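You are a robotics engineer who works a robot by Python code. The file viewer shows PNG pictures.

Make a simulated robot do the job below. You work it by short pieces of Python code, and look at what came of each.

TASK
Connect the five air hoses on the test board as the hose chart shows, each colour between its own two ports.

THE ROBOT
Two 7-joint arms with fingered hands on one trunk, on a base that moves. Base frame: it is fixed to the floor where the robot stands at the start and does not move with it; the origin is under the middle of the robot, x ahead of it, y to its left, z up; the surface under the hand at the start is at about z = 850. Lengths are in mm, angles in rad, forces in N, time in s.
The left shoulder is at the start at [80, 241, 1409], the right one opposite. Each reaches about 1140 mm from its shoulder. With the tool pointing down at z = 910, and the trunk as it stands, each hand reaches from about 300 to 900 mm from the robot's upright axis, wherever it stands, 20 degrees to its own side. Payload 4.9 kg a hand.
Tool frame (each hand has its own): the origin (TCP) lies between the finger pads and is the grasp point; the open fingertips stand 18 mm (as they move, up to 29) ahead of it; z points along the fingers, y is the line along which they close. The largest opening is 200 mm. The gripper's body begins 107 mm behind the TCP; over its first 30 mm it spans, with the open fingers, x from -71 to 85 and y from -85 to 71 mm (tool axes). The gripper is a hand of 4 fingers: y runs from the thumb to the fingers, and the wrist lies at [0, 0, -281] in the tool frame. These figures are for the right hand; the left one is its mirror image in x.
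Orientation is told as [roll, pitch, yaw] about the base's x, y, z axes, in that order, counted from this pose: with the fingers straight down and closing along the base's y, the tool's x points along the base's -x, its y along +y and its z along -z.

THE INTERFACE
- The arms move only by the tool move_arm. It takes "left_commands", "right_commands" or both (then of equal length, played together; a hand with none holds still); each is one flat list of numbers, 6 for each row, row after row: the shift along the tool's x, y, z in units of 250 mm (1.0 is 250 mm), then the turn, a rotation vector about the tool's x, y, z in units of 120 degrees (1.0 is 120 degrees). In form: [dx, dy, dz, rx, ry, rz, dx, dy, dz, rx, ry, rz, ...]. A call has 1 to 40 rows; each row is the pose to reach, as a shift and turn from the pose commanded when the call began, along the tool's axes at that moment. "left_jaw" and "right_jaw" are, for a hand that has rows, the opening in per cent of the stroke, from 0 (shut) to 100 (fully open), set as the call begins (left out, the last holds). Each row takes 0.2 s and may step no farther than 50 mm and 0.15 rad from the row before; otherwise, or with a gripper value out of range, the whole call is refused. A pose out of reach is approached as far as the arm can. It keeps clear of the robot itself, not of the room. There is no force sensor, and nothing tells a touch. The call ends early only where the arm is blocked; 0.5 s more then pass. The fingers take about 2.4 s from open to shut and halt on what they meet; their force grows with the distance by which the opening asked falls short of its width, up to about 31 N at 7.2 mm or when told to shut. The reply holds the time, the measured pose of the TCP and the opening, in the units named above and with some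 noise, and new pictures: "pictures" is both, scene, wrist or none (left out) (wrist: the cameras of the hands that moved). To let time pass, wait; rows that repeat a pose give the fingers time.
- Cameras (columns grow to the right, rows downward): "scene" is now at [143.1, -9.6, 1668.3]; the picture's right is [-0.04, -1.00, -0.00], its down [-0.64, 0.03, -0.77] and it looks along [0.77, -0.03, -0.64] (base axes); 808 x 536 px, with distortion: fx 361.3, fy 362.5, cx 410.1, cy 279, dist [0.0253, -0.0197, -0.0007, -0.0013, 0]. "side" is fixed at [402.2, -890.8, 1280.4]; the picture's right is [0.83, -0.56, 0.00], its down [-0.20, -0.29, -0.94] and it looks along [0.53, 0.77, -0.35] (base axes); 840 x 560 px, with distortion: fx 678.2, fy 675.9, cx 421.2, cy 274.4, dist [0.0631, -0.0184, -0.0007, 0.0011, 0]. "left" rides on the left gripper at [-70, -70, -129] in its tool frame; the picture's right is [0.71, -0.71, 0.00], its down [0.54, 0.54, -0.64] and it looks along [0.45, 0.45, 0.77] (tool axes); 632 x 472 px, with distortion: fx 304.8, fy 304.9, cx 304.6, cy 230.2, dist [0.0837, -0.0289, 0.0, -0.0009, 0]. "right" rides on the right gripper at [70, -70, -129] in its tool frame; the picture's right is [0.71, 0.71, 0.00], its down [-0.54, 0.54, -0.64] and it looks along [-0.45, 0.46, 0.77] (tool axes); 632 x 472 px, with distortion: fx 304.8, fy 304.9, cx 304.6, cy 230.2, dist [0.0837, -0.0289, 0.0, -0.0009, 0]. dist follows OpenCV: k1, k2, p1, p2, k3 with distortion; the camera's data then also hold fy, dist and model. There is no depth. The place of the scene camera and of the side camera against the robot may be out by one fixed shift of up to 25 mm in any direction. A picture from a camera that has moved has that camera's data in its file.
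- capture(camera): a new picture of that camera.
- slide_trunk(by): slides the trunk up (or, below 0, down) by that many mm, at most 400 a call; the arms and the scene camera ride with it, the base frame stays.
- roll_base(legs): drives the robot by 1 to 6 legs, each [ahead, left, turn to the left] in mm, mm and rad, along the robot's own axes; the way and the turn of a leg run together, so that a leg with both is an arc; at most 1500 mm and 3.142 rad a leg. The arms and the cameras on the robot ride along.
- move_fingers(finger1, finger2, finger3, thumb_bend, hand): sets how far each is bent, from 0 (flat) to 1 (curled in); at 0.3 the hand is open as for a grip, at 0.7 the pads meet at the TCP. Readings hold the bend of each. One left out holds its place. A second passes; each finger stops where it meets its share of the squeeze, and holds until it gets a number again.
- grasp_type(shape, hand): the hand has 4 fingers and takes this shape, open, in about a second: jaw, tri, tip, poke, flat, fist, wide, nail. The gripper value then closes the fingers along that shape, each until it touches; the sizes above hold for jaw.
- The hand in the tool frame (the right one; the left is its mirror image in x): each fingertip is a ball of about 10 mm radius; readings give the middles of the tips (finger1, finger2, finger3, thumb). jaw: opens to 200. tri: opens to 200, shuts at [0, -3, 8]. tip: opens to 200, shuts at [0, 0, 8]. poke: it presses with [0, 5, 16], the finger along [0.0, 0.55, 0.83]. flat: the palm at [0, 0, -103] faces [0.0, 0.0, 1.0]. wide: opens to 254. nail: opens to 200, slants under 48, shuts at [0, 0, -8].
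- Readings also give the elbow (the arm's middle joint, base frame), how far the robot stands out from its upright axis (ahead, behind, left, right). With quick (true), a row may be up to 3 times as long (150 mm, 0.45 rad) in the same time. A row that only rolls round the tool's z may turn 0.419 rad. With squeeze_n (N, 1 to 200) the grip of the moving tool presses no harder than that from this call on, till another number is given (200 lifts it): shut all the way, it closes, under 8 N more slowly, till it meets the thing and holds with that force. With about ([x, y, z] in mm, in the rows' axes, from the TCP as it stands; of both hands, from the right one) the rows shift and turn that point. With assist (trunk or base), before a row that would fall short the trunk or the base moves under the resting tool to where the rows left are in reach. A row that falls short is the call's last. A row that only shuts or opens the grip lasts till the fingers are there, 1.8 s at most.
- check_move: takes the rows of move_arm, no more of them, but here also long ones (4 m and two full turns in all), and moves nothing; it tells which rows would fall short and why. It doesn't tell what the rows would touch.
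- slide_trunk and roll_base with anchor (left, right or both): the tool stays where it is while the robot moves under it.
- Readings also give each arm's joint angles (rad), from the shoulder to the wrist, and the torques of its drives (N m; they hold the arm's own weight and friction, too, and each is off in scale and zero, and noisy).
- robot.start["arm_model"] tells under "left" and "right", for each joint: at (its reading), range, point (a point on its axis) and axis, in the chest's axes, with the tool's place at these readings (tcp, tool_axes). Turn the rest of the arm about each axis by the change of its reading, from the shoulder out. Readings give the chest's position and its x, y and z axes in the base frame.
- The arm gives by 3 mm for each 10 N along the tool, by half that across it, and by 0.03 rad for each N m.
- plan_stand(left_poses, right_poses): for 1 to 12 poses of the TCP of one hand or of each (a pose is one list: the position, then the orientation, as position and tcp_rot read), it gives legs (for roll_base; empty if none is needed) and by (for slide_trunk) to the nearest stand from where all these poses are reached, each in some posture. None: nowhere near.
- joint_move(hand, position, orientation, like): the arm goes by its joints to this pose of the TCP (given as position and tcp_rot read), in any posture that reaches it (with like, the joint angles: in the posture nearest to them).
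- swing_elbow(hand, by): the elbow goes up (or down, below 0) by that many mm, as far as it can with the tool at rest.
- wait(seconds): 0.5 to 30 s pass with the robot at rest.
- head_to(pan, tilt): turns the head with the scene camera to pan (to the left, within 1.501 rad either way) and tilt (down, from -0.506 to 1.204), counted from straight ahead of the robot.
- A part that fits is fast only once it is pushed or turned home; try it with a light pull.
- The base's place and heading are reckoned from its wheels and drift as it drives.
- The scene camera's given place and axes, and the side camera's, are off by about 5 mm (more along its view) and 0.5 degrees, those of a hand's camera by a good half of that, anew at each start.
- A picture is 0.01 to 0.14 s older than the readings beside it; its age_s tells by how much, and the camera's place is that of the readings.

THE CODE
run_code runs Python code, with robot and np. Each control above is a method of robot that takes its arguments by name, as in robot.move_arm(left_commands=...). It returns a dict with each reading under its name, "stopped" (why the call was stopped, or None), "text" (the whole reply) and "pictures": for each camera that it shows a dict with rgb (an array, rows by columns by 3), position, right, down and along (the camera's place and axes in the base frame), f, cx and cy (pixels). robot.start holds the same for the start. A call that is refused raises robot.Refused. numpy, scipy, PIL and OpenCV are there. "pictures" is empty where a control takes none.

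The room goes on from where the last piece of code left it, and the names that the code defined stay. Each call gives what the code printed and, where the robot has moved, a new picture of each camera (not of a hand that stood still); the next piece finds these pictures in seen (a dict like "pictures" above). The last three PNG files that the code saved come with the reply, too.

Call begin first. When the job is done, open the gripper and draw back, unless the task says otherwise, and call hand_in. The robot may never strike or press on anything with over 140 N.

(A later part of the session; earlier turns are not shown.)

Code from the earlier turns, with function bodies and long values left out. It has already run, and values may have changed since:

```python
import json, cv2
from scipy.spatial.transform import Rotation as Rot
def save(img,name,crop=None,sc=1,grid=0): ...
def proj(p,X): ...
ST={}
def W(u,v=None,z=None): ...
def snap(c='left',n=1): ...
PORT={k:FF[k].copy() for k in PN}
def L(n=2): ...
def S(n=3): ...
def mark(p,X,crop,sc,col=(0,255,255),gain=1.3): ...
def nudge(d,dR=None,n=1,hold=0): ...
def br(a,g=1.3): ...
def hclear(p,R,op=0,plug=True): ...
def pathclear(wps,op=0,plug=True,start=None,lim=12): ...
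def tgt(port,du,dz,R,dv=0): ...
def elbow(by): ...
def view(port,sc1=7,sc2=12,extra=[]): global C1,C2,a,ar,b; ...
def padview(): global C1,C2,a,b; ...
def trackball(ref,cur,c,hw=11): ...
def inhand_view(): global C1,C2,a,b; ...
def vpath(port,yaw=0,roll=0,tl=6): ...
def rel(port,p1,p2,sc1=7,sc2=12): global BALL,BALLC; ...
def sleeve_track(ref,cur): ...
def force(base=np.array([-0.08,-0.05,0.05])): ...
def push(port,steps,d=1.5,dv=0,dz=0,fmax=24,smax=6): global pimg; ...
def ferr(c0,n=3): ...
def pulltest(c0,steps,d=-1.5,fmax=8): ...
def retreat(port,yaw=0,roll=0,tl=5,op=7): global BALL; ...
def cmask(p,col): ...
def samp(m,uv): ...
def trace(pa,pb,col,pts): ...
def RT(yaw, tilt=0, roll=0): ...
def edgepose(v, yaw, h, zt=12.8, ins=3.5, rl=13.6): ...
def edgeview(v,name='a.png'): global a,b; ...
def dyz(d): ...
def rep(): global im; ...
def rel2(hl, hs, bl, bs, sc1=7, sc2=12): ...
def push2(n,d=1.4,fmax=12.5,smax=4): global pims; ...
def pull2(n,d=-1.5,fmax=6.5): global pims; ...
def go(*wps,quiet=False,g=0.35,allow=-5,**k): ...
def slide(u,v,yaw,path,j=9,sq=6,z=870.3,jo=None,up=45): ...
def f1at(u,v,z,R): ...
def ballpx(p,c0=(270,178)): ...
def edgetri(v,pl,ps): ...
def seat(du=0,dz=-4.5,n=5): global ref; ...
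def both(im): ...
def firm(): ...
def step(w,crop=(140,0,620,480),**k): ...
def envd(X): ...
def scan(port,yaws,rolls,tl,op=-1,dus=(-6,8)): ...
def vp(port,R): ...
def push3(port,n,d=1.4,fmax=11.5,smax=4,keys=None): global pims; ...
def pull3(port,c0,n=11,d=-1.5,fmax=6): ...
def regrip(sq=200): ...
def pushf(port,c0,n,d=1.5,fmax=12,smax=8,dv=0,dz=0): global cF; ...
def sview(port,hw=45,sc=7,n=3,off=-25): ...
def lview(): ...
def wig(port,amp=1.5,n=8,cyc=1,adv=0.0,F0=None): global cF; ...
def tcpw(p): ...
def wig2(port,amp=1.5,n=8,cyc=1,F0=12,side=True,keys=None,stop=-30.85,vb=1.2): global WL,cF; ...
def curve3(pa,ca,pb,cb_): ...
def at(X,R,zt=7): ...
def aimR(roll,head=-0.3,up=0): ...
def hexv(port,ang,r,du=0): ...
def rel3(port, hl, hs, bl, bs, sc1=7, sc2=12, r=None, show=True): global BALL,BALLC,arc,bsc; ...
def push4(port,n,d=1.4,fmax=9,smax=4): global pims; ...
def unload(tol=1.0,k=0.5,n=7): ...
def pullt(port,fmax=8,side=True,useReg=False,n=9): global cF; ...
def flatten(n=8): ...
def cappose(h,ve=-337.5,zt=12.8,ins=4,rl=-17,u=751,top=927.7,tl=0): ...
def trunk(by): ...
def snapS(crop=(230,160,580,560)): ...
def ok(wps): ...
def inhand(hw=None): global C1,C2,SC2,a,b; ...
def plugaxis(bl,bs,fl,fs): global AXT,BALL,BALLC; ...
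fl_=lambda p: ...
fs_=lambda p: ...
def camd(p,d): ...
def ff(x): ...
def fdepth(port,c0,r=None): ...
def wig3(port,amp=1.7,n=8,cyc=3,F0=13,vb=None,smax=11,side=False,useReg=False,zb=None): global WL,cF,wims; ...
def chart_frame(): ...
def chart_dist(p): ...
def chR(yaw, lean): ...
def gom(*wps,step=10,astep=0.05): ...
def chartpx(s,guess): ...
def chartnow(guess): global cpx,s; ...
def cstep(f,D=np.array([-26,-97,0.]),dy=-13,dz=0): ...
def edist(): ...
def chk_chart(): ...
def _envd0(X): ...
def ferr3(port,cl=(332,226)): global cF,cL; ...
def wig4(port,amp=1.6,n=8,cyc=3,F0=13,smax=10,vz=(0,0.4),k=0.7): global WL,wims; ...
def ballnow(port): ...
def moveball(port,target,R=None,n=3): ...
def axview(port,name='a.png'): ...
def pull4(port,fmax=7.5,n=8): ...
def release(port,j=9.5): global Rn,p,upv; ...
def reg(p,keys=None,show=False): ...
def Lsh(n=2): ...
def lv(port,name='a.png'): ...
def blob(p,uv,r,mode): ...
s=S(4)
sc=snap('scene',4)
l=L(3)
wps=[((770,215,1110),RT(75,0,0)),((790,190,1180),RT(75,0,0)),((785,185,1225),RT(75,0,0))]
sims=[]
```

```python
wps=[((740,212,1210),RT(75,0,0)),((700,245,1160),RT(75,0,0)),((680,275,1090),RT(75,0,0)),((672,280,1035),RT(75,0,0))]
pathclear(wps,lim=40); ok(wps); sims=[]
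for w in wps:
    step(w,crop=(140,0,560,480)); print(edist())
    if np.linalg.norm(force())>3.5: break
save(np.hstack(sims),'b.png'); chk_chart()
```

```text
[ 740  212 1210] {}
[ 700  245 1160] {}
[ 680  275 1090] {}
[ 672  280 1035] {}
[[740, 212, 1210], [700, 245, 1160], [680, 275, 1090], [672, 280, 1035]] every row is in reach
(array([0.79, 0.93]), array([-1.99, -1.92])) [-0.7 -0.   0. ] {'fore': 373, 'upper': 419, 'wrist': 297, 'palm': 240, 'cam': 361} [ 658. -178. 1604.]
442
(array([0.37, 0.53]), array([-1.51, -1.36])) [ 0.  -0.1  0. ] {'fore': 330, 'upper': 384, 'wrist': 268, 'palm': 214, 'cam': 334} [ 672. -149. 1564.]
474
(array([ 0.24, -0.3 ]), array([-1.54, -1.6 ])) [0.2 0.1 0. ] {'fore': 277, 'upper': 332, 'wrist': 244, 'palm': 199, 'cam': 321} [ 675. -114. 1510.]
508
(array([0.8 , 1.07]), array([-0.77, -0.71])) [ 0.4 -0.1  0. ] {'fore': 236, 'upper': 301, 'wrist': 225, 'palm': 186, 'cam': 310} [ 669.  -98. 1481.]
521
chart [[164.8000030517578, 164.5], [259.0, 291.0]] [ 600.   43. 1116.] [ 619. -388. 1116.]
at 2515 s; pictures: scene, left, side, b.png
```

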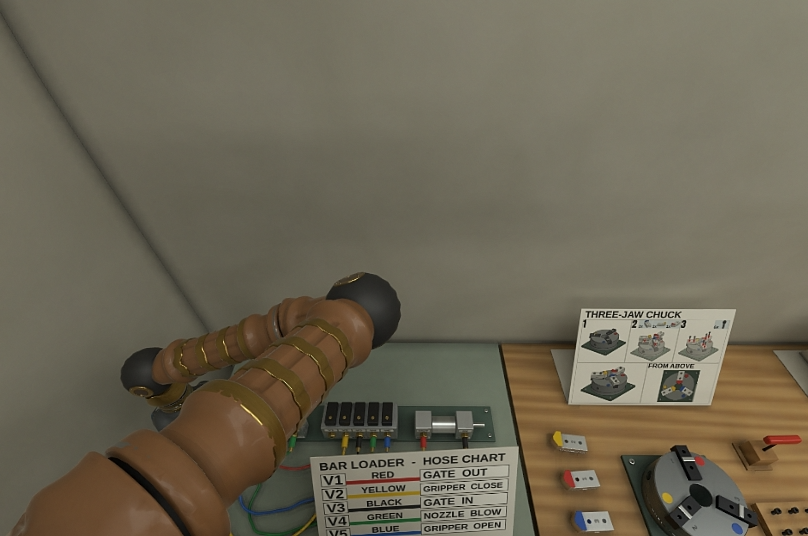

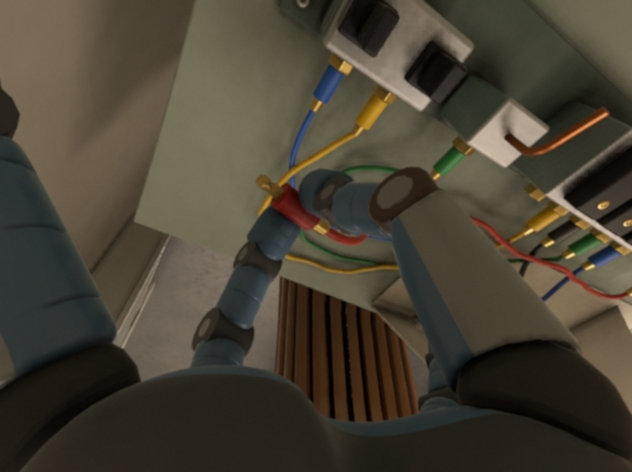

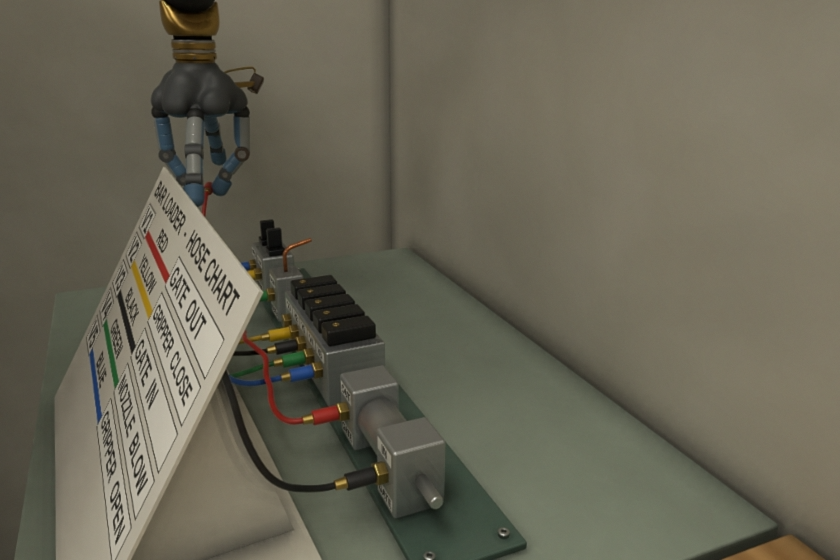

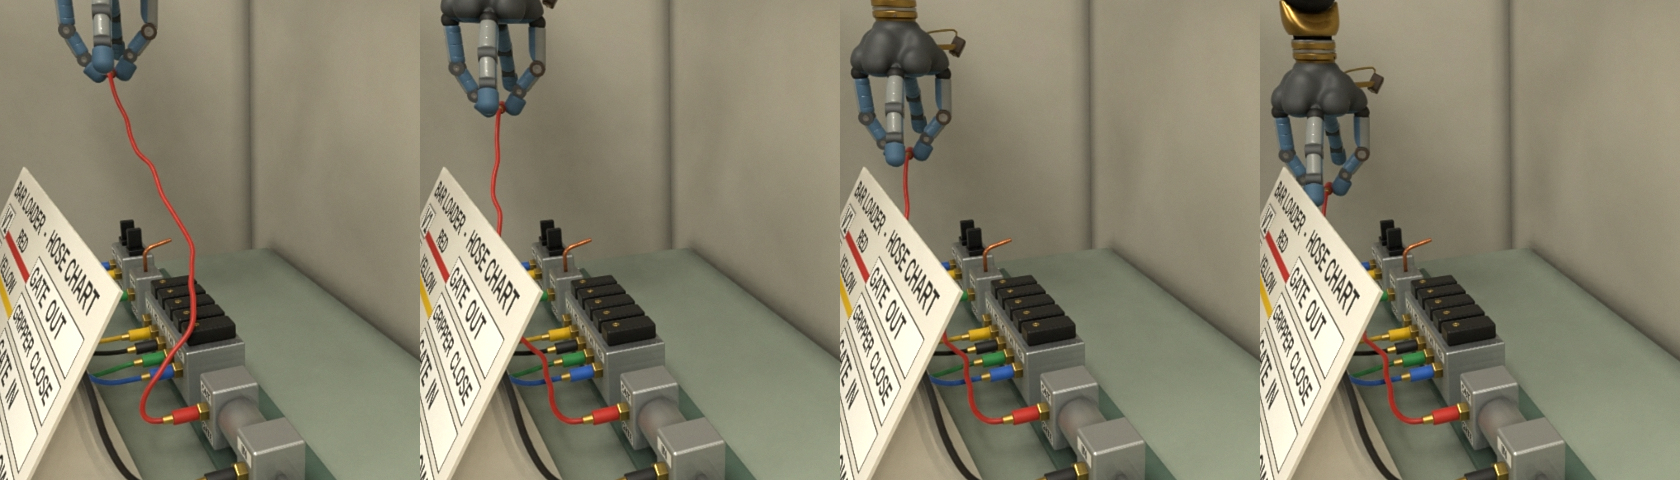

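```python
wps=[((688,265,1022),RT(48,0,0)),((700,245,1018),RT(20,0,0)),((712,210,1015),RT(0,0,0)),((722,140,1012),RT(0,0,0))]
pathclear(wps,lim=25); ok(wps); sims=[]; lims=[]
for w in wps:
    step(w,crop=(100,100,460,480)); lims.append(br(L(1)['rgb'],1.4))
    if np.linalg.norm(force())>3.5: break
save(np.hstack(sims),'b.png'); save(np.vstack([np.hstack(lims[:2]),np.hstack(lims[2:4])]),'a.png'); chk_chart()
```

```text
[ 688  265 1022] {}
[ 700  245 1018] {}
[ 712  210 1015] {}
[ 722  140 1012] {}
[[688, 265, 1022], [700, 245, 1018], [712, 210, 1015], [722, 140, 1012]] every row is in reach
(array([0.7, 0.9]), array([-1.05, -0.93])) [-1.  -0.2 -0. ] {'fore': 212, 'upper': 262, 'wrist': 213, 'palm': 175, 'cam': 275} [ 643. -121. 1446.]
(array([0.63, 0.95]), array([-0.87, -0.01])) [ 0.1 -0.1  0. ] {'fore': 190, 'upper': 229, 'wrist': 199, 'palm': 162, 'cam': 228} [ 611. -143. 1415.]
(array([-0.44, -0.07]), array([0.03, 1.12])) [-0.5 -0.4  0. ] {'fore': 175, 'upper': 212, 'wrist': 175, 'palm': 138, 'cam': 185} [ 579. -166. 1399.]
(array([0.29, 0.73]), array([-0.5 ,  0.33])) [-0.4 -0.2 -0. ] {'fore': 168, 'upper': 239, 'wrist': 126, 'palm': 88, 'cam': 167} [ 551. -217. 1416.]
chart [[163.39999389648438, 165.89999389648438], [259.0, 291.0]] [ 598.   35. 1116.] [ 619. -388. 1116.]
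at 2522 s; pictures: scene, left, side, b.png, a.png
```

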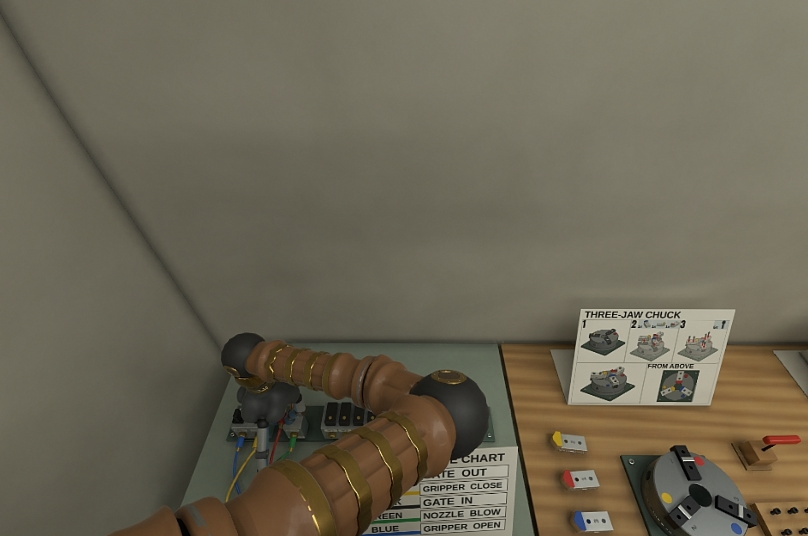

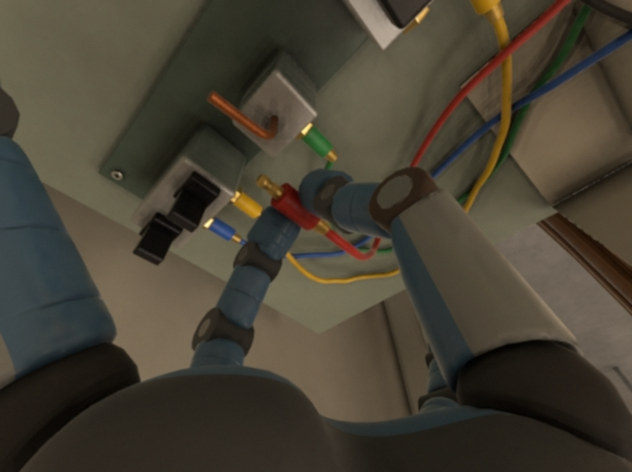

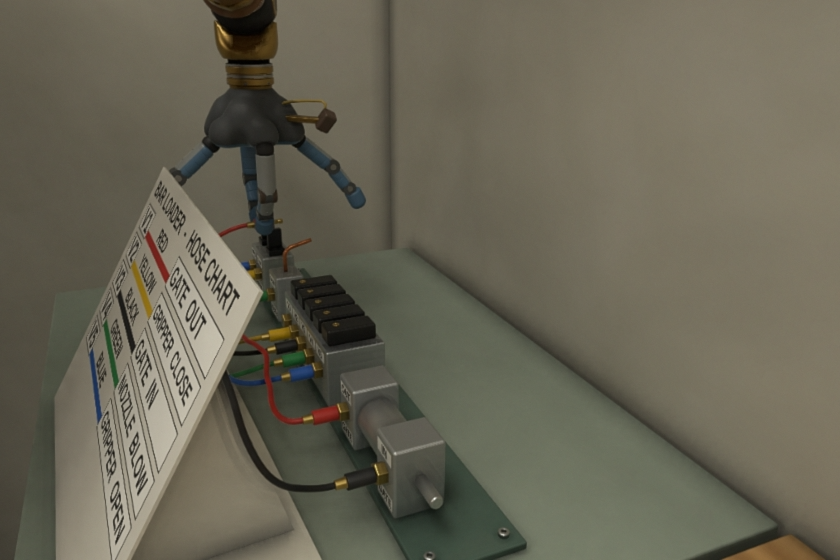

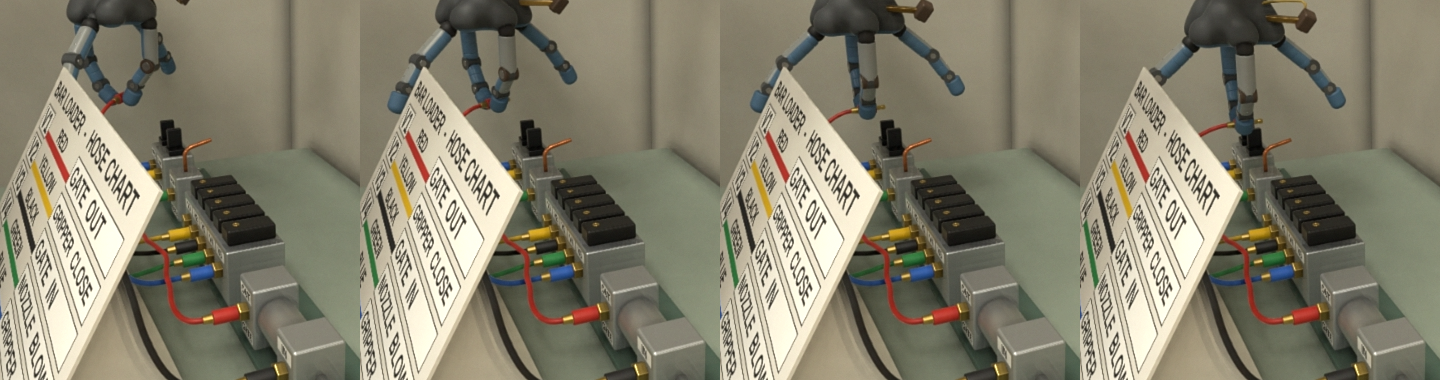

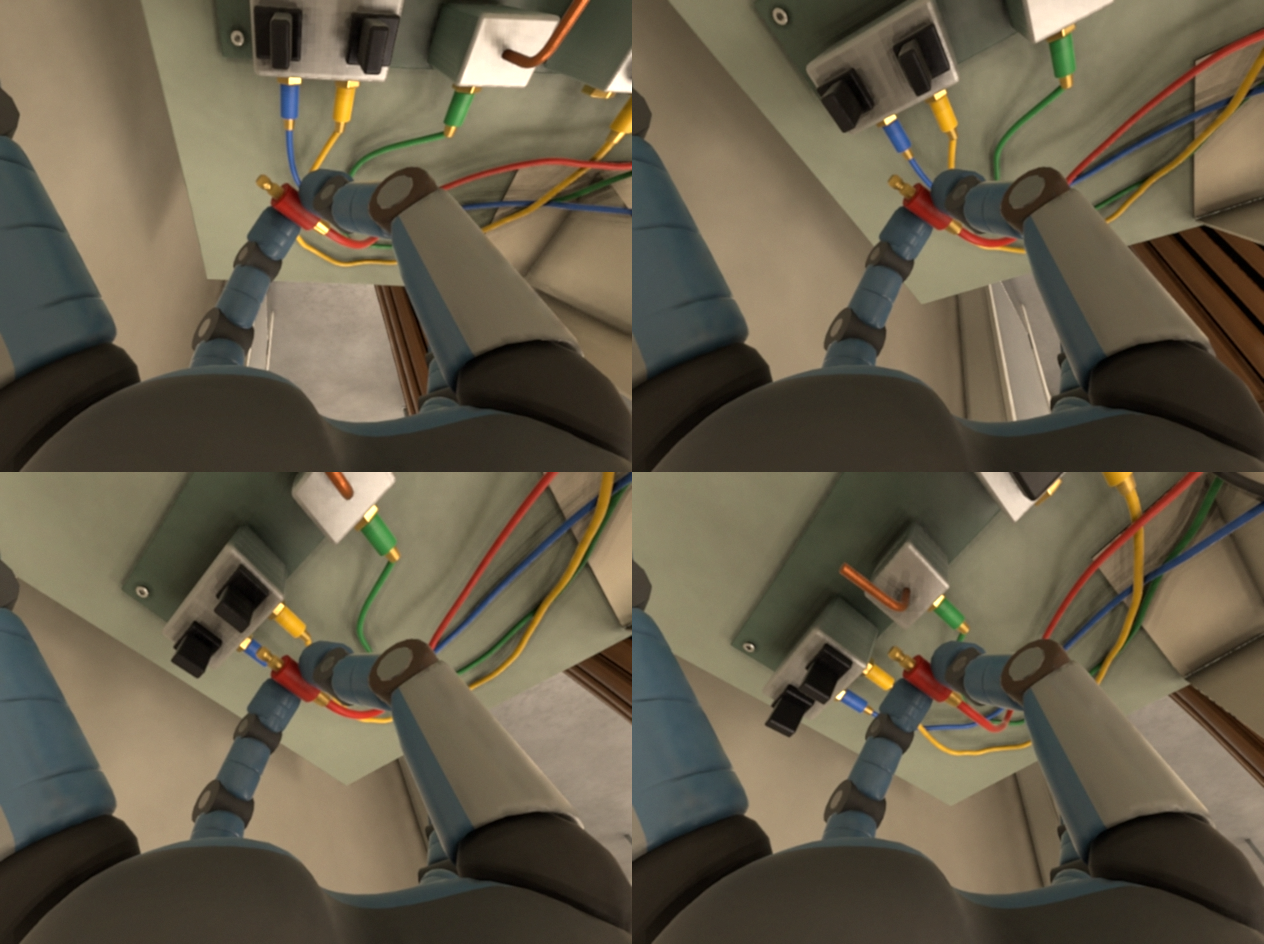

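```python
elbow(70); print(edist())
sims=[]; step(((735,85,1003),RT(0,0,6)),crop=(100,100,460,480)); inhand(hw=25); print(ST['left_fingertips'])
```

```text
uvz [ 721.1  139.2 1012.9] rpy [ 0.1  0.  -0.1] q [-0.8   1.26  2.2   1.92 -1.02 -1.14  0.21] elb [ 602. -210. 1490.] {'fore': 182, 'upper': 302, 'wrist': 127, 'palm': 88, 'cam': 167} t 2522.8
410
(array([0.19, 0.61]), array([-0.71, -0.04])) [-0.1 -1.2  0.1] {'fore': 175, 'upper': 316, 'wrist': 114, 'palm': 76, 'cam': 177} [ 606. -213. 1498.]
(256, 214, 306, 264) 14.0
[[-140.1, -0.1, -10.3], [0.4, 15.8, 9.3], [140.3, -0.8, -9.7], [-0.4, -10.7, 7.4]]
at 2524 s; pictures: scene, left, side, a.png
```

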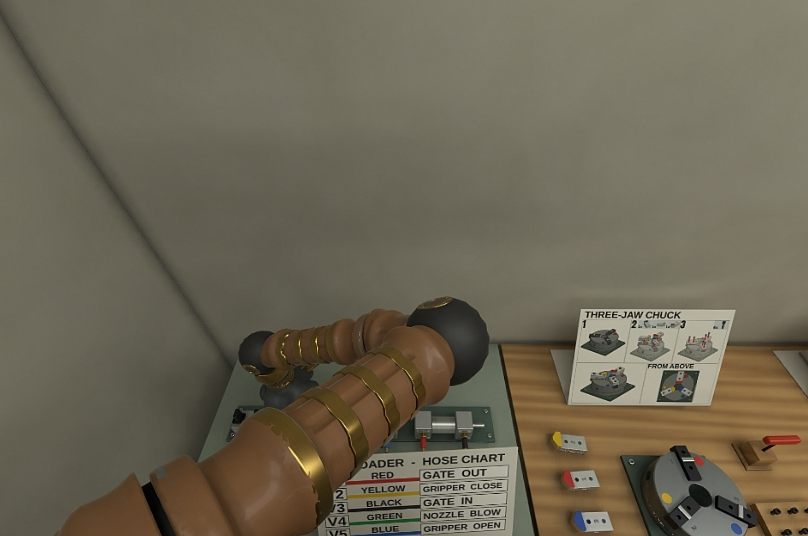

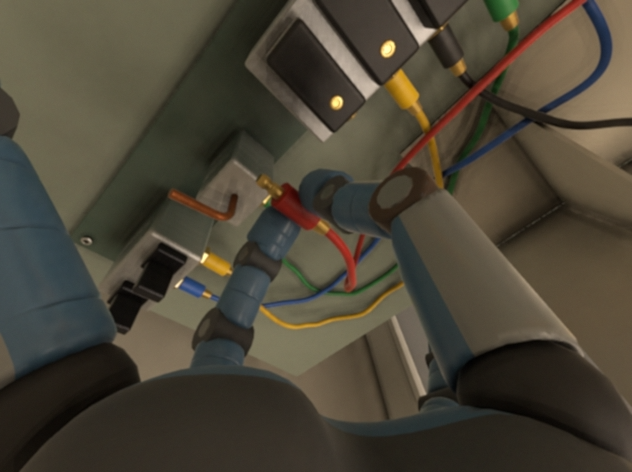

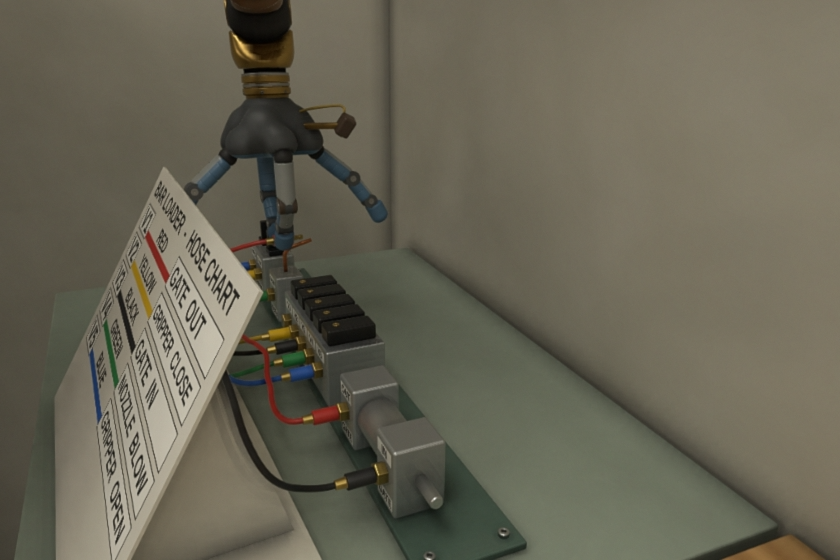

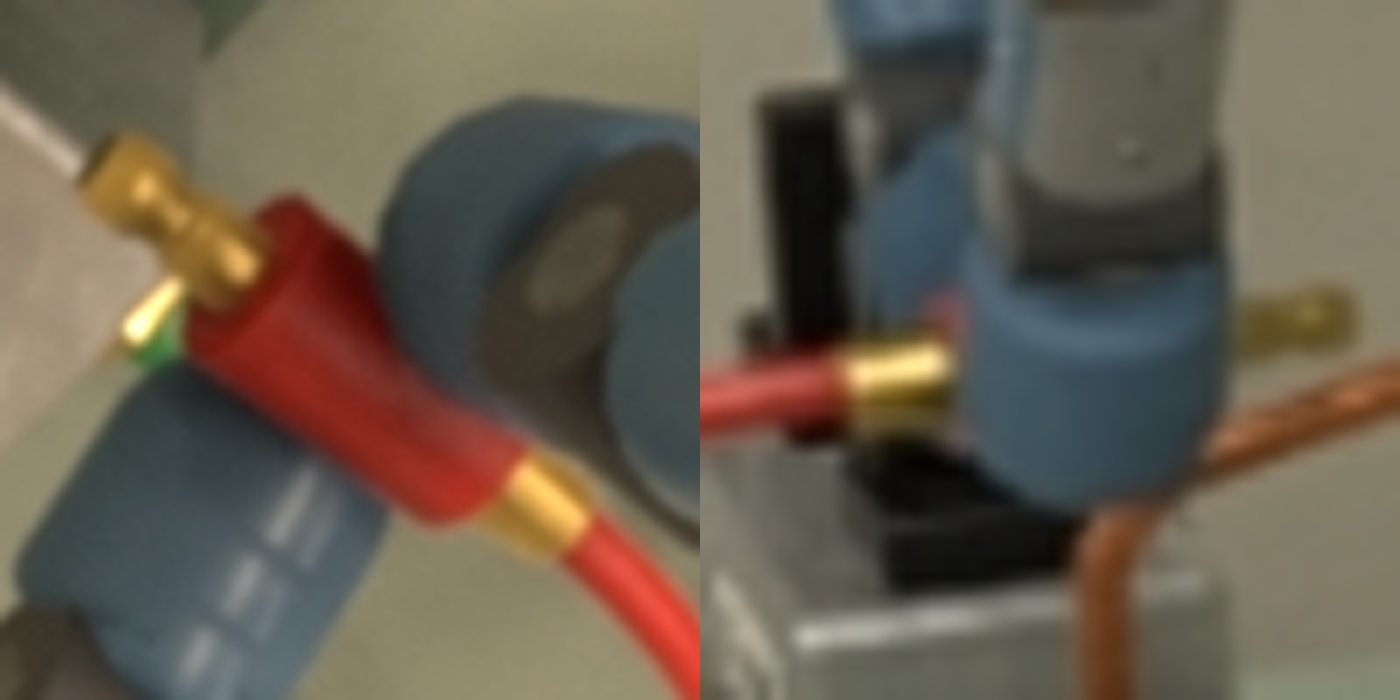

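```python
plugaxis((133,182),(1322,318),(580,534),(848,388))
R=aimR(8); print(np.degrees(Rot.from_matrix(RT(0,0,8).T@R).as_rotvec()).round(1))
for rl in (0,4,8,12,16):
    Rr=aimR(rl); o={}
    for du in (-6,8,14):
        pp,_=tgt('V1',du,0,Rr)
        for k,d in hclear(W(pp),Rr,-1,False).items(): o[k]=min(o.get(k,99),d)
    print(rl,{k:round(float(d),1) for k,d in sorted(o.items(),key=lambda t:t[1]) if d<8})
pathclear(vp('V1',R))
```

```text
[-26.79   2.76   7.8 ] [0.1, 0.1]
[21.31  1.97  7.16] [1.1, 1.1]
len 48.1
pitch(up+) -0.8 yaw(+y) 0.9
[ 0.  -0.7  1.2]
0 {'f1-sol': -2.2, 'pinch-nbV2': 0.2, 'f1-valve': 7.6}
4 {'f1-sol': -2.1, 'pinch-nbV2': 1.9, 'f1-valve': 7.7}
8 {'f1-sol': -2.2, 'pinch-nbV2': 3.2, 'f1-valve': 7.7}
12 {'f1-sol': -2.4, 'pinch-nbV2': 4.3, 'f1-valve': 7.7}
16 {'f1-sol': -2.8, 'pinch-nbV2': 5.6, 'f1-valve': 7.5}
[736.2  36.  993.3] {}
[721.2  36.  981.3] {}
[707.2  36.  971.3] {'nip-sol': 11.2}
[700.2  36.  957.3] {'nip-sol': 4.3}
[696.2  36.  941.3] {'nip-valve': 5.7, 'nip-sol': 5.9}
[690.2  36.  930.3] {'nip-valve': 5.1, 'nip-sol': 10.9}
[685.7  36.  917.3] {'f1-sol': 6.8, 'nip-valve': 9.9, 'pinch-nbV2': 10.5}
[685.7  36.  908.3] {'f1-sol': 1.4, 'pinch-nbV2': 6.0, 'f1-valve': 10.7}
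[685.7  36.  903.3] {'f1-sol': -1.8, 'pinch-nbV2': 3.4, 'f1-valve': 8.2}
at 2524 s; pictures: none, as the robot has not moved
```

```python
ref=L(2); cb=(245+133/7,155+182/7); cf=(245+540/7,155+505/7)
wp=vp('V1',R); sims=[]
for w in wp[:7]:
    step(w,crop=(160,160,400,420))
    if np.linalg.norm(force())>3.5: break
save(np.hstack(sims),'b.png'); chk_chart(); view('V1')
```

```text
(array([-0.  ,  0.43]), array([0.18, 0.32])) [-0.5 -1.7  0.2] {'fore': 153, 'upper': 321, 'wrist': 96, 'palm': 61, 'cam': 172} [ 591. -231. 1507.]
(array([-0.23, -0.13]), array([0.37, 0.54])) [-0.4 -1.3  0.2] {'fore': 135, 'upper': 315, 'wrist': 79, 'palm': 47, 'cam': 157} [ 586. -236. 1498.]
(array([-0.42, -0.32]), array([0.38, 0.6 ])) [-0.9 -0.8  0.1] {'fore': 119, 'upper': 308, 'wrist': 63, 'palm': 33, 'cam': 142} [ 579. -240. 1493.]
(array([0.01, 0.67]), array([0.58, 0.82])) [-0.6 -1.1  0.2] {'fore': 104, 'upper': 297, 'wrist': 57, 'palm': 33, 'cam': 138} [ 575. -234. 1477.]
(array([-0.33, -0.2 ]), array([1.  , 1.28])) [ 0.3 -0.8  0.1] {'fore': 90, 'upper': 287, 'wrist': 53, 'palm': 35, 'cam': 137} [ 571. -232. 1471.]
(array([0.2, 1.1]), array([1.2 , 1.52])) [-0.2 -1.5  0.2] {'fore': 77, 'upper': 279, 'wrist': 46, 'palm': 35, 'cam': 134} [ 567. -230. 1461.]
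(array([0.32, 1.37]), array([0.8 , 0.86])) [ 0.6 -1.   0.1] {'fore': 68, 'upper': 272, 'wrist': 45, 'palm': 39, 'cam': 136} [ 567. -225. 1456.]
chart [[163.10000610351562, 166.10000610351562], [259.0, 291.0]] [ 597.   34. 1116.] [ 619. -388. 1116.]
reg ['D1', 'D2'] shift [-0.15 -1.24 -1.14] [0.5 0.3 0.8] res [-0.  -0.2  0.   0.1]
(217, 126, 313, 222) (249, 294, 305, 350)
at 2530 s; pictures: scene, left, side, b.png, a.png
```

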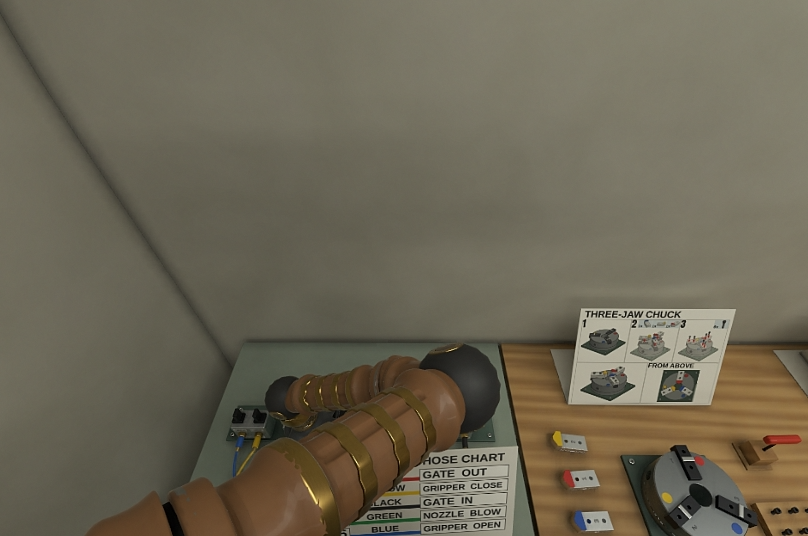

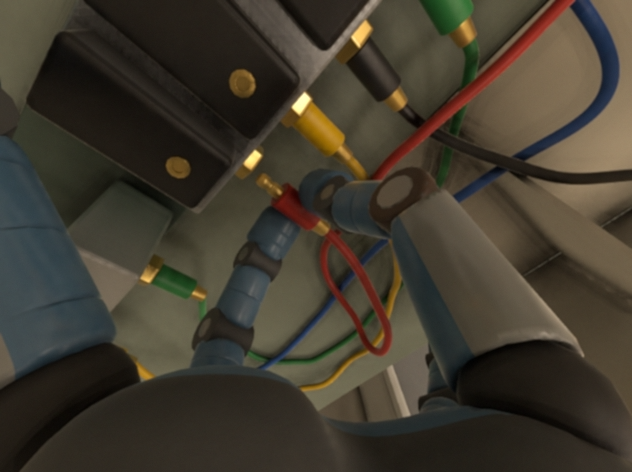

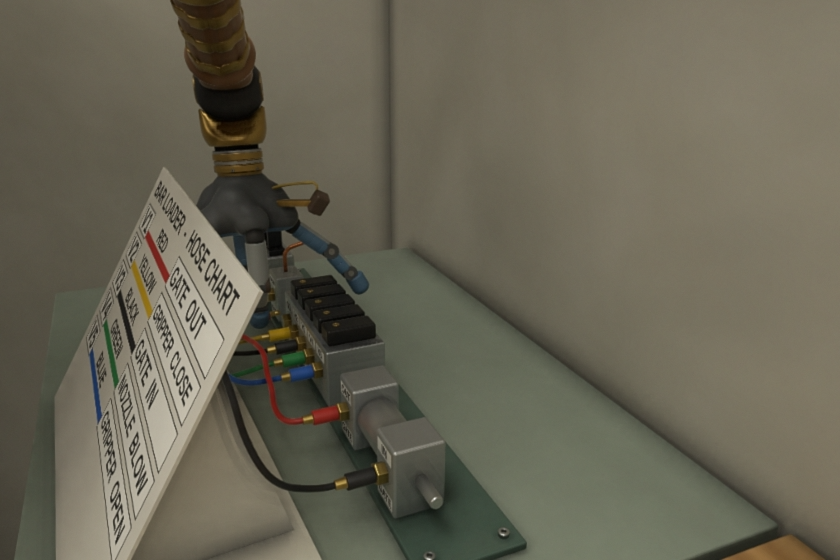

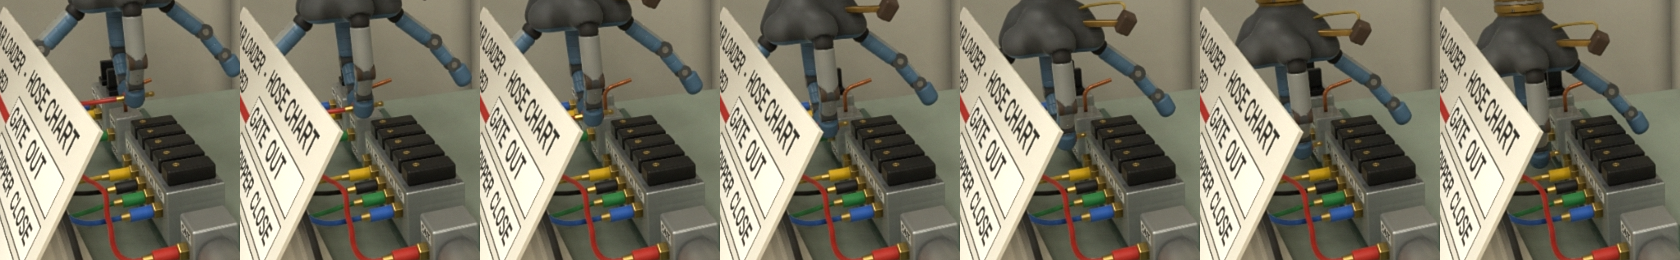

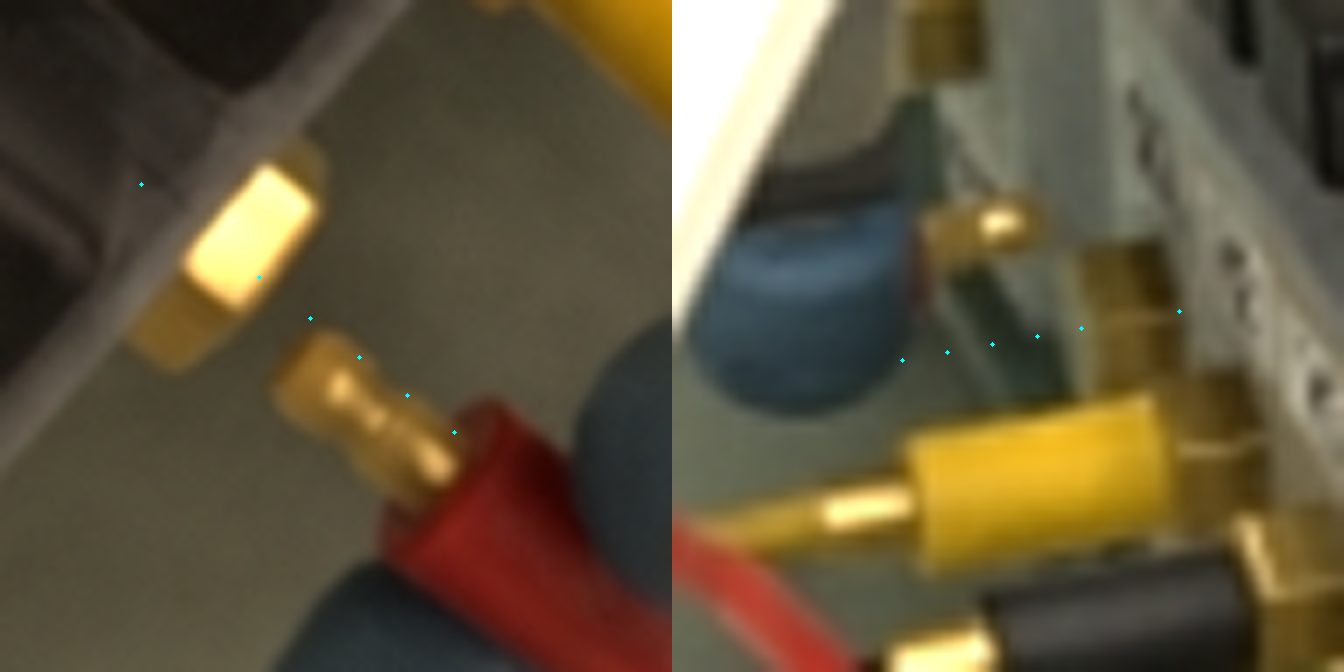

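```python
rel('V1',(326,384),(1012,222)); print(ballnow('V1').round(2))
c=moveball('V1',(-5.5,0,7),R); c=moveball('V1',(-4.7,0,0)); view('V1')
```

```text
rel [-5.58 -1.72 14.33] [0.7, 0.7] tool [-27.4    2.23   6.59]
[-5.56 -1.72 14.37]
ball [-5.79  0.56  7.06] [-0.  -0.8  0.1] [-140.1, -0.1, -10.3]
ball [-4.81 -0.26  0.47] [ 0.  -1.2  0.2] [-140.1, -0.1, -10.3]
reg ['D1', 'D2'] shift [ 0.55 -0.93 -0.54] [0.5 0.  0.3] res [-0. -0.  0.  0.]
(220, 136, 316, 232) (249, 294, 305, 350)
at 2532 s; pictures: scene, left, side, a.png
```

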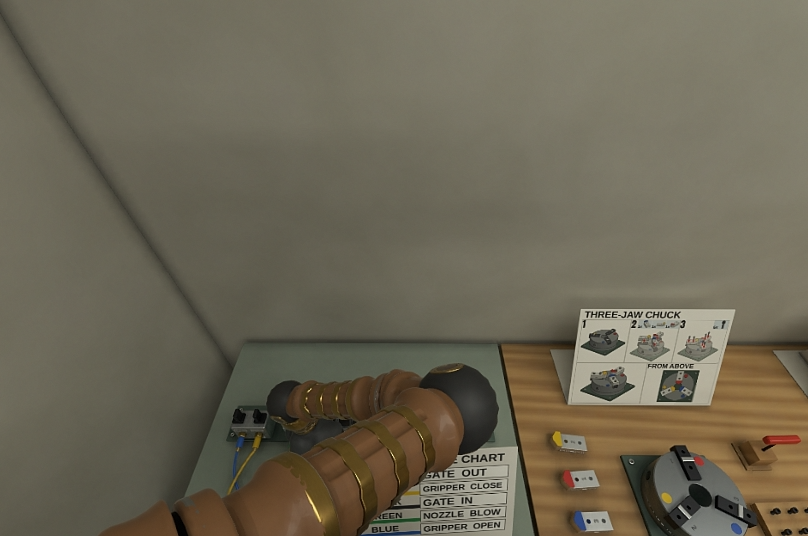

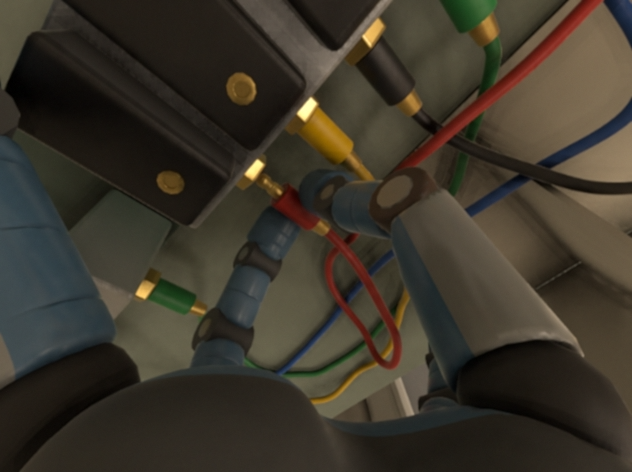

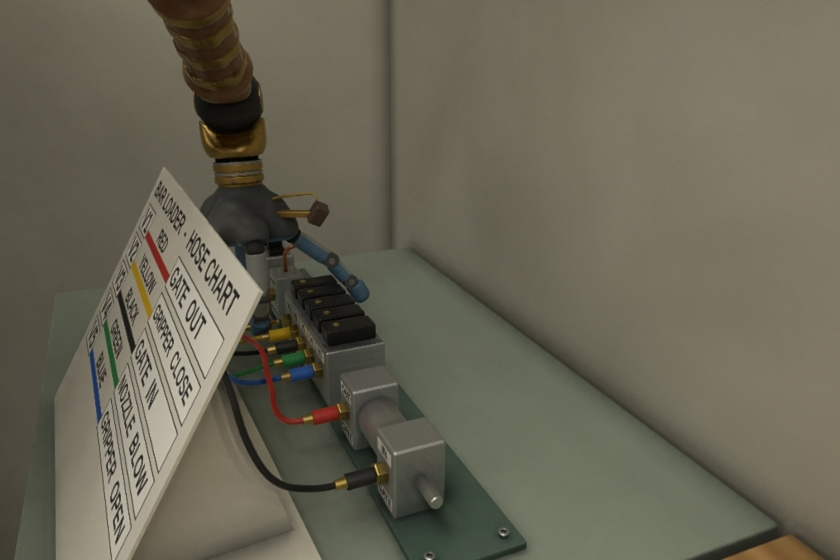

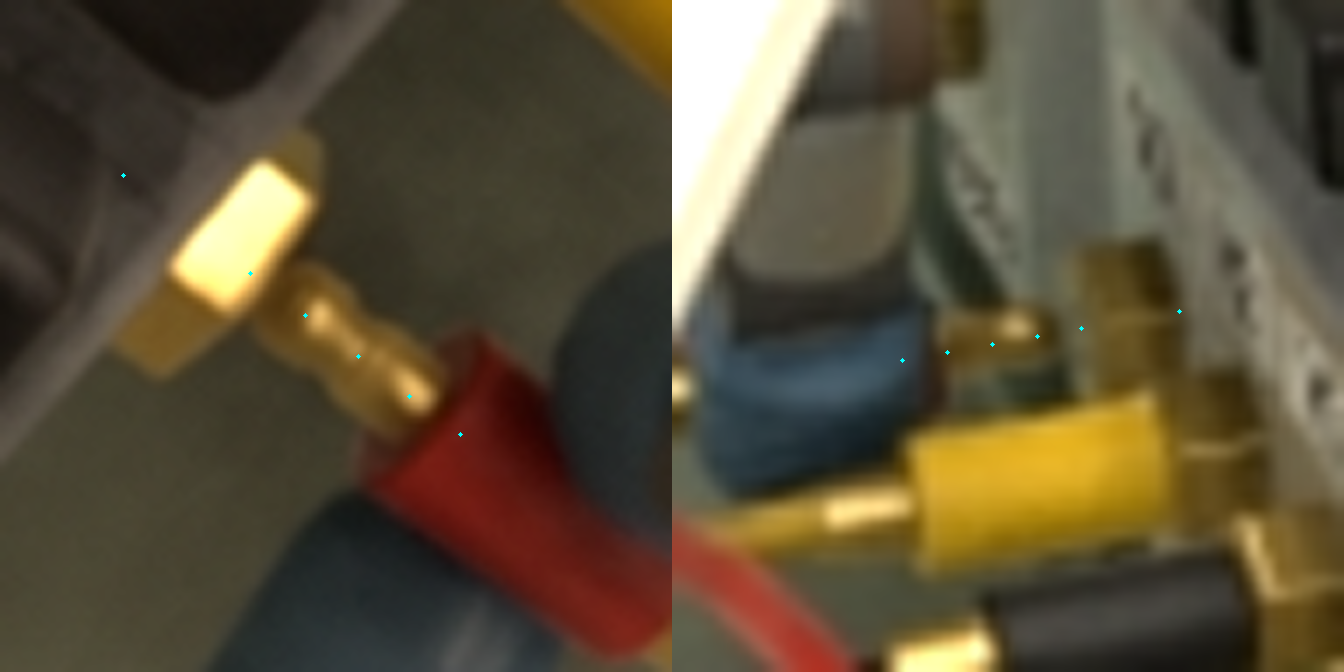

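```python
nudge((0.8,0.4,-0.4),hold=1); print(ballnow('V1').round(2)); REF=L(2); PUSH=[0]; FB=force()*[0,1,1]; print(FB)
push4('V1',14,fmax=5.5,smax=5); print(ballnow('V1').round(2)); axview('V1')
```

```text
[-3.75 -0.43 -1.03]
[ 0.  -1.3  0.2]
cmd 1.4 ball [-1.3  1.1  0.4] slip [-0.01 -0.06] F [ 0.2 -1.   0.1]
cmd 2.8 ball [-1.7  2.2  0.3] slip [-0.   -0.08] F [-0.2 -1.2  0.2]
cmd 4.2 ball [1.2 0.4 0.3] slip [-0.05 -0.08] F [ 0.3 -0.8  0.1]
cmd 5.6 ball [ 2.1  0.4 -0.1] slip [ 0.19 -0.03] F [1.4 0.1 0. ]
cmd 7.0 ball [2.7 2.1 1.4] slip [0.32 0.05] F [ 2.5 -0.3  0.1]
cmd 8.4 ball [4.3 0.8 1.3] slip [0.5  0.15] F [ 3.3 -0.   0.1]
cmd 9.8 ball [4.5 1.1 0.3] slip [0.57 0.25] F [4.7 0.4 0. ]
cmd 11.2 ball [7.2 2.8 1.3] slip [0.44 0.15] F [3.7 0.3 0. ]
cmd 12.6 ball [7.3 0.  1. ] slip [0.69 0.24] F [4.5 0.3 0. ]
cmd 14.0 ball [ 8.8 -0.4 -1.1] slip [0.97 0.54] F [ 6.6  1.4 -0.1]
force
[ 6.96 -0.86 -0.63]
at 2538 s; pictures: scene, left, side, b.png, a.png
```

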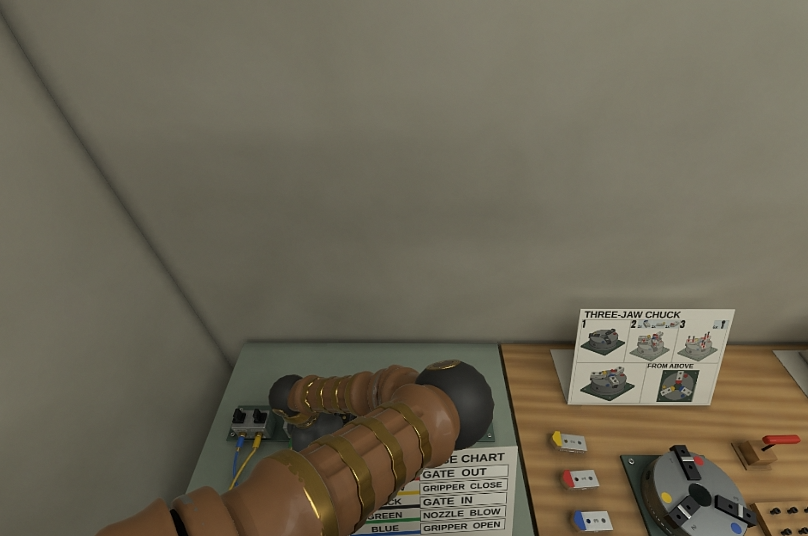

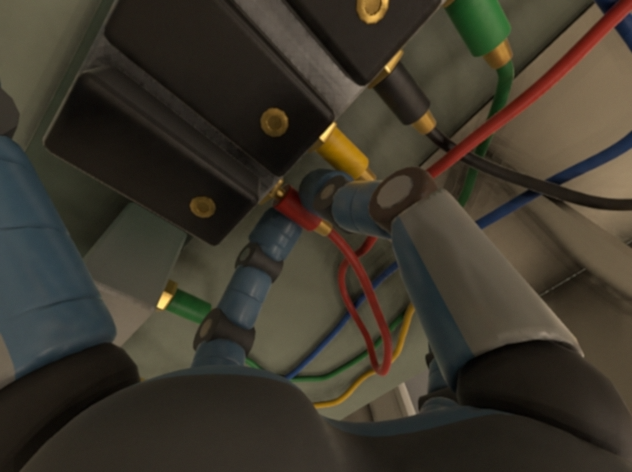

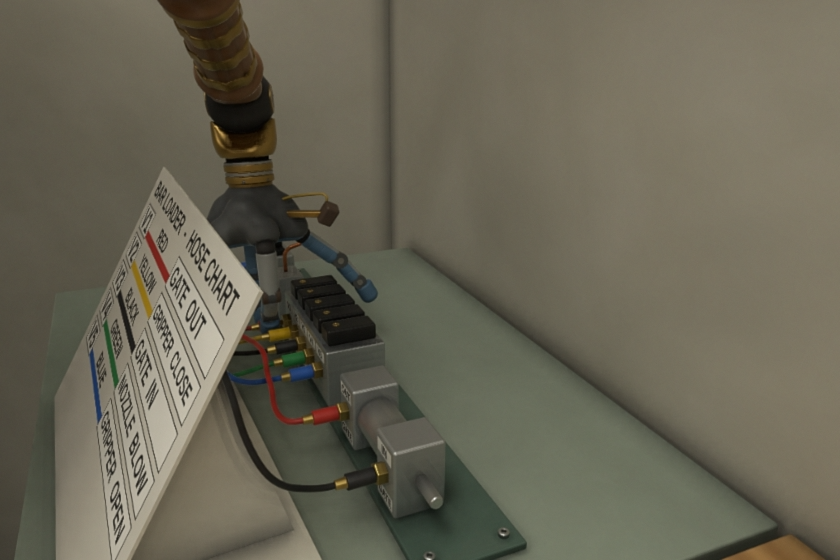

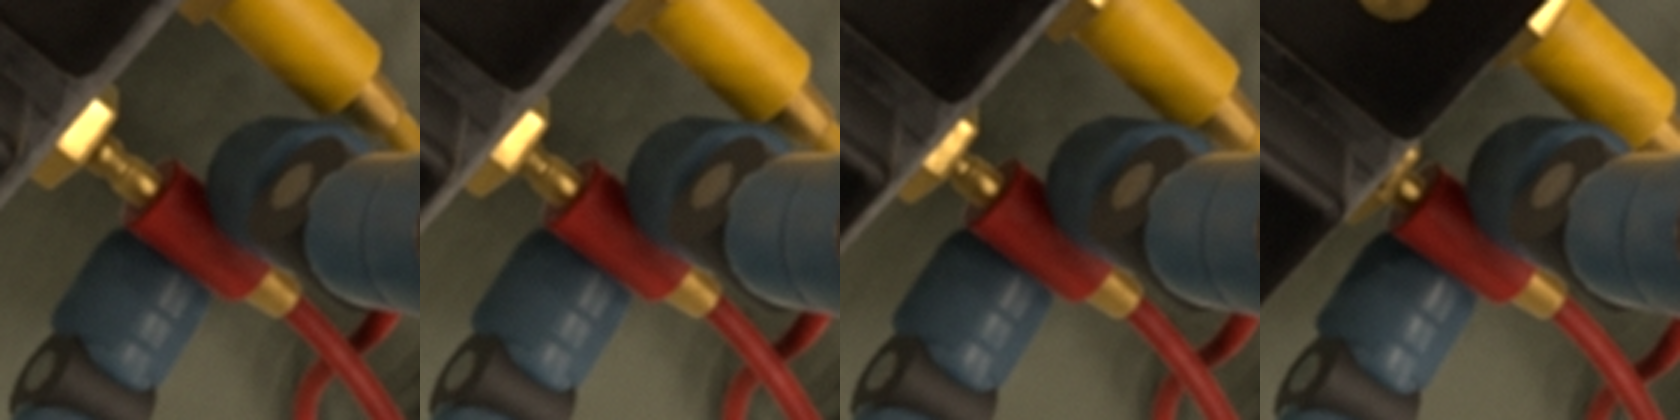

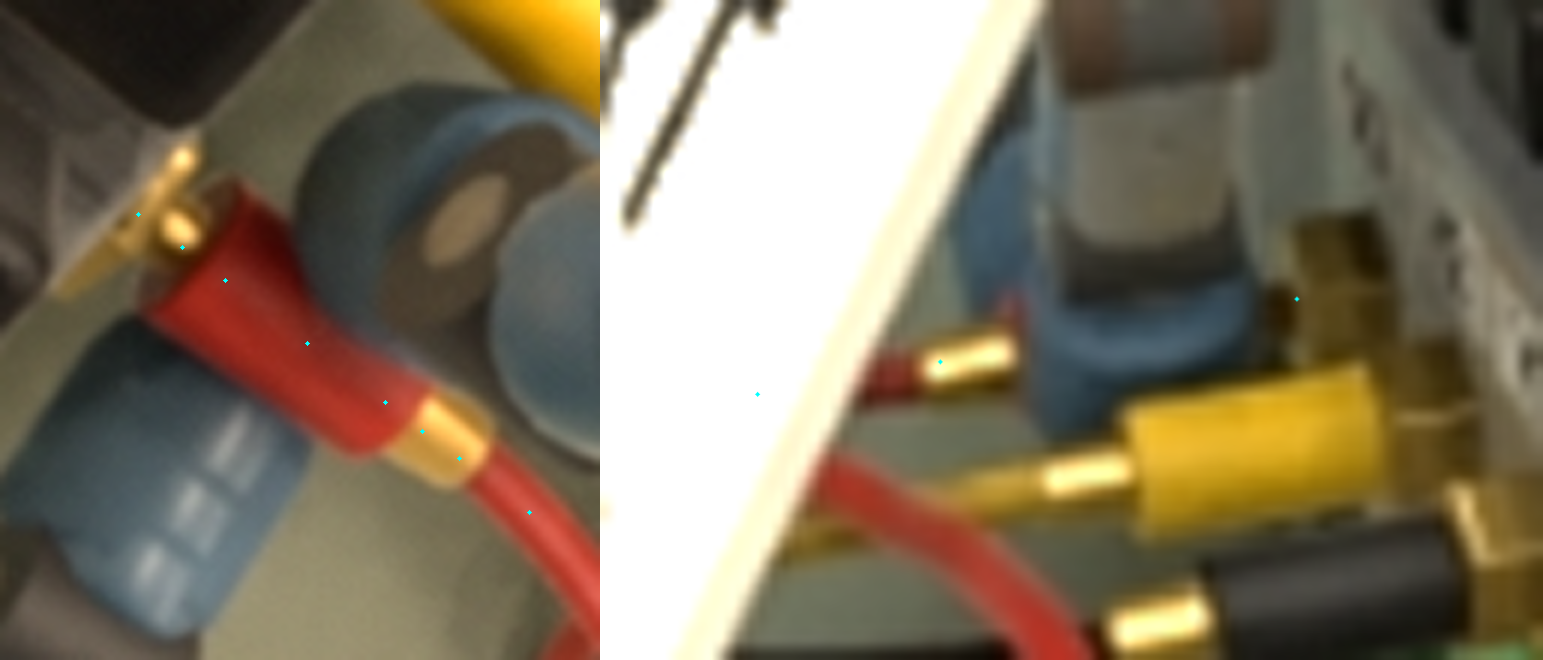

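```python
cF=proj(S(1),PORT['V1']+W(-37,0,0)); cF,X=fdepth('V1',cF,r=4); print(cF,X); print(ferr3('V1',(323,228.5)))
unload(); regrip(); flatten(); REF=L(2); PUSH=[0]; nudge((3.5,0.5,0),n=2,hold=1); print(force(),ferr3('V1',cL))
wig4('V1',cyc=3,F0=12,vz=(-0.3,0.6)); axview('V1')
```

```text
[254.64 326.22] [-37.1  -0.   -0.5]
(array([-37.4,  -0.8,  -0.1]), array([0.1, 0.1]), array([323.8, 227.8]))
unloaded [ 0.2 -2.2  0.3] [np.float64(9.450000000000001)]
[0.1, 0.68, 0.12, 0.69] [[-136.7, 0.3, -5.0], [0.7, 16.2, 7.8], [136.0, 0.3, -5.0], [-0.1, -10.6, 6.6]] [-3.2 -1.3  0.1]
[0.0, 0.67, 0.0, 0.69] [[-139.2, 0.5, -7.9], [0.0, 15.9, 8.0], [139.9, -0.1, -10.5], [-0.1, -10.6, 6.6]] [-1.9 -1.2  0.1]
[0.01, 0.67, 0.0, 0.69] [[-139.2, 0.5, -7.9], [0.0, 15.9, 8.0], [139.9, -0.1, -10.5], [-0.1, -10.6, 6.6]]
[ 1.9 -0.5  0.1] (array([-37.4,  -1.2,   0.2]), array([0.1, 0.1]), array([323.1, 228.2]))
cyc 0 cmd 5.9 off [0. 0.] F [ 9.8  1.6 -0.1] hand [-19.2  -2.4   6. ] slip [2.1 0.8] f2 [2.9, 15.1, 7.8] ferrule [-36.6  -2.    0.8] play [1.  2.6 2.4] side [-35.8  -0.   -1.6]
cyc 1 cmd 6.8 off [ 1.  -0.1] F [11.6  2.6 -0.2] hand [-17.6  -2.    6.1] slip [2.7 0.3] f2 [1.9, 15.0, 8.4] ferrule [-35.3  -2.2   0.8] play [1.3 0.9 1.6] side [-34.1   0.   -0.9]
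cyc 2 cmd 10.8 off [ 2.  -0.3] F [10.8  3.1 -0.3] hand [-14.6  -1.1   5.9] slip [3.6 0.5] f2 [2.2, 14.4, 8.3] ferrule [-32.4  -1.4   0.9] play [1.4 1.3 1.8] side [-31.6  -0.   -0.5]
at 2559 s; pictures: scene, left, side, b.png, a.png
```

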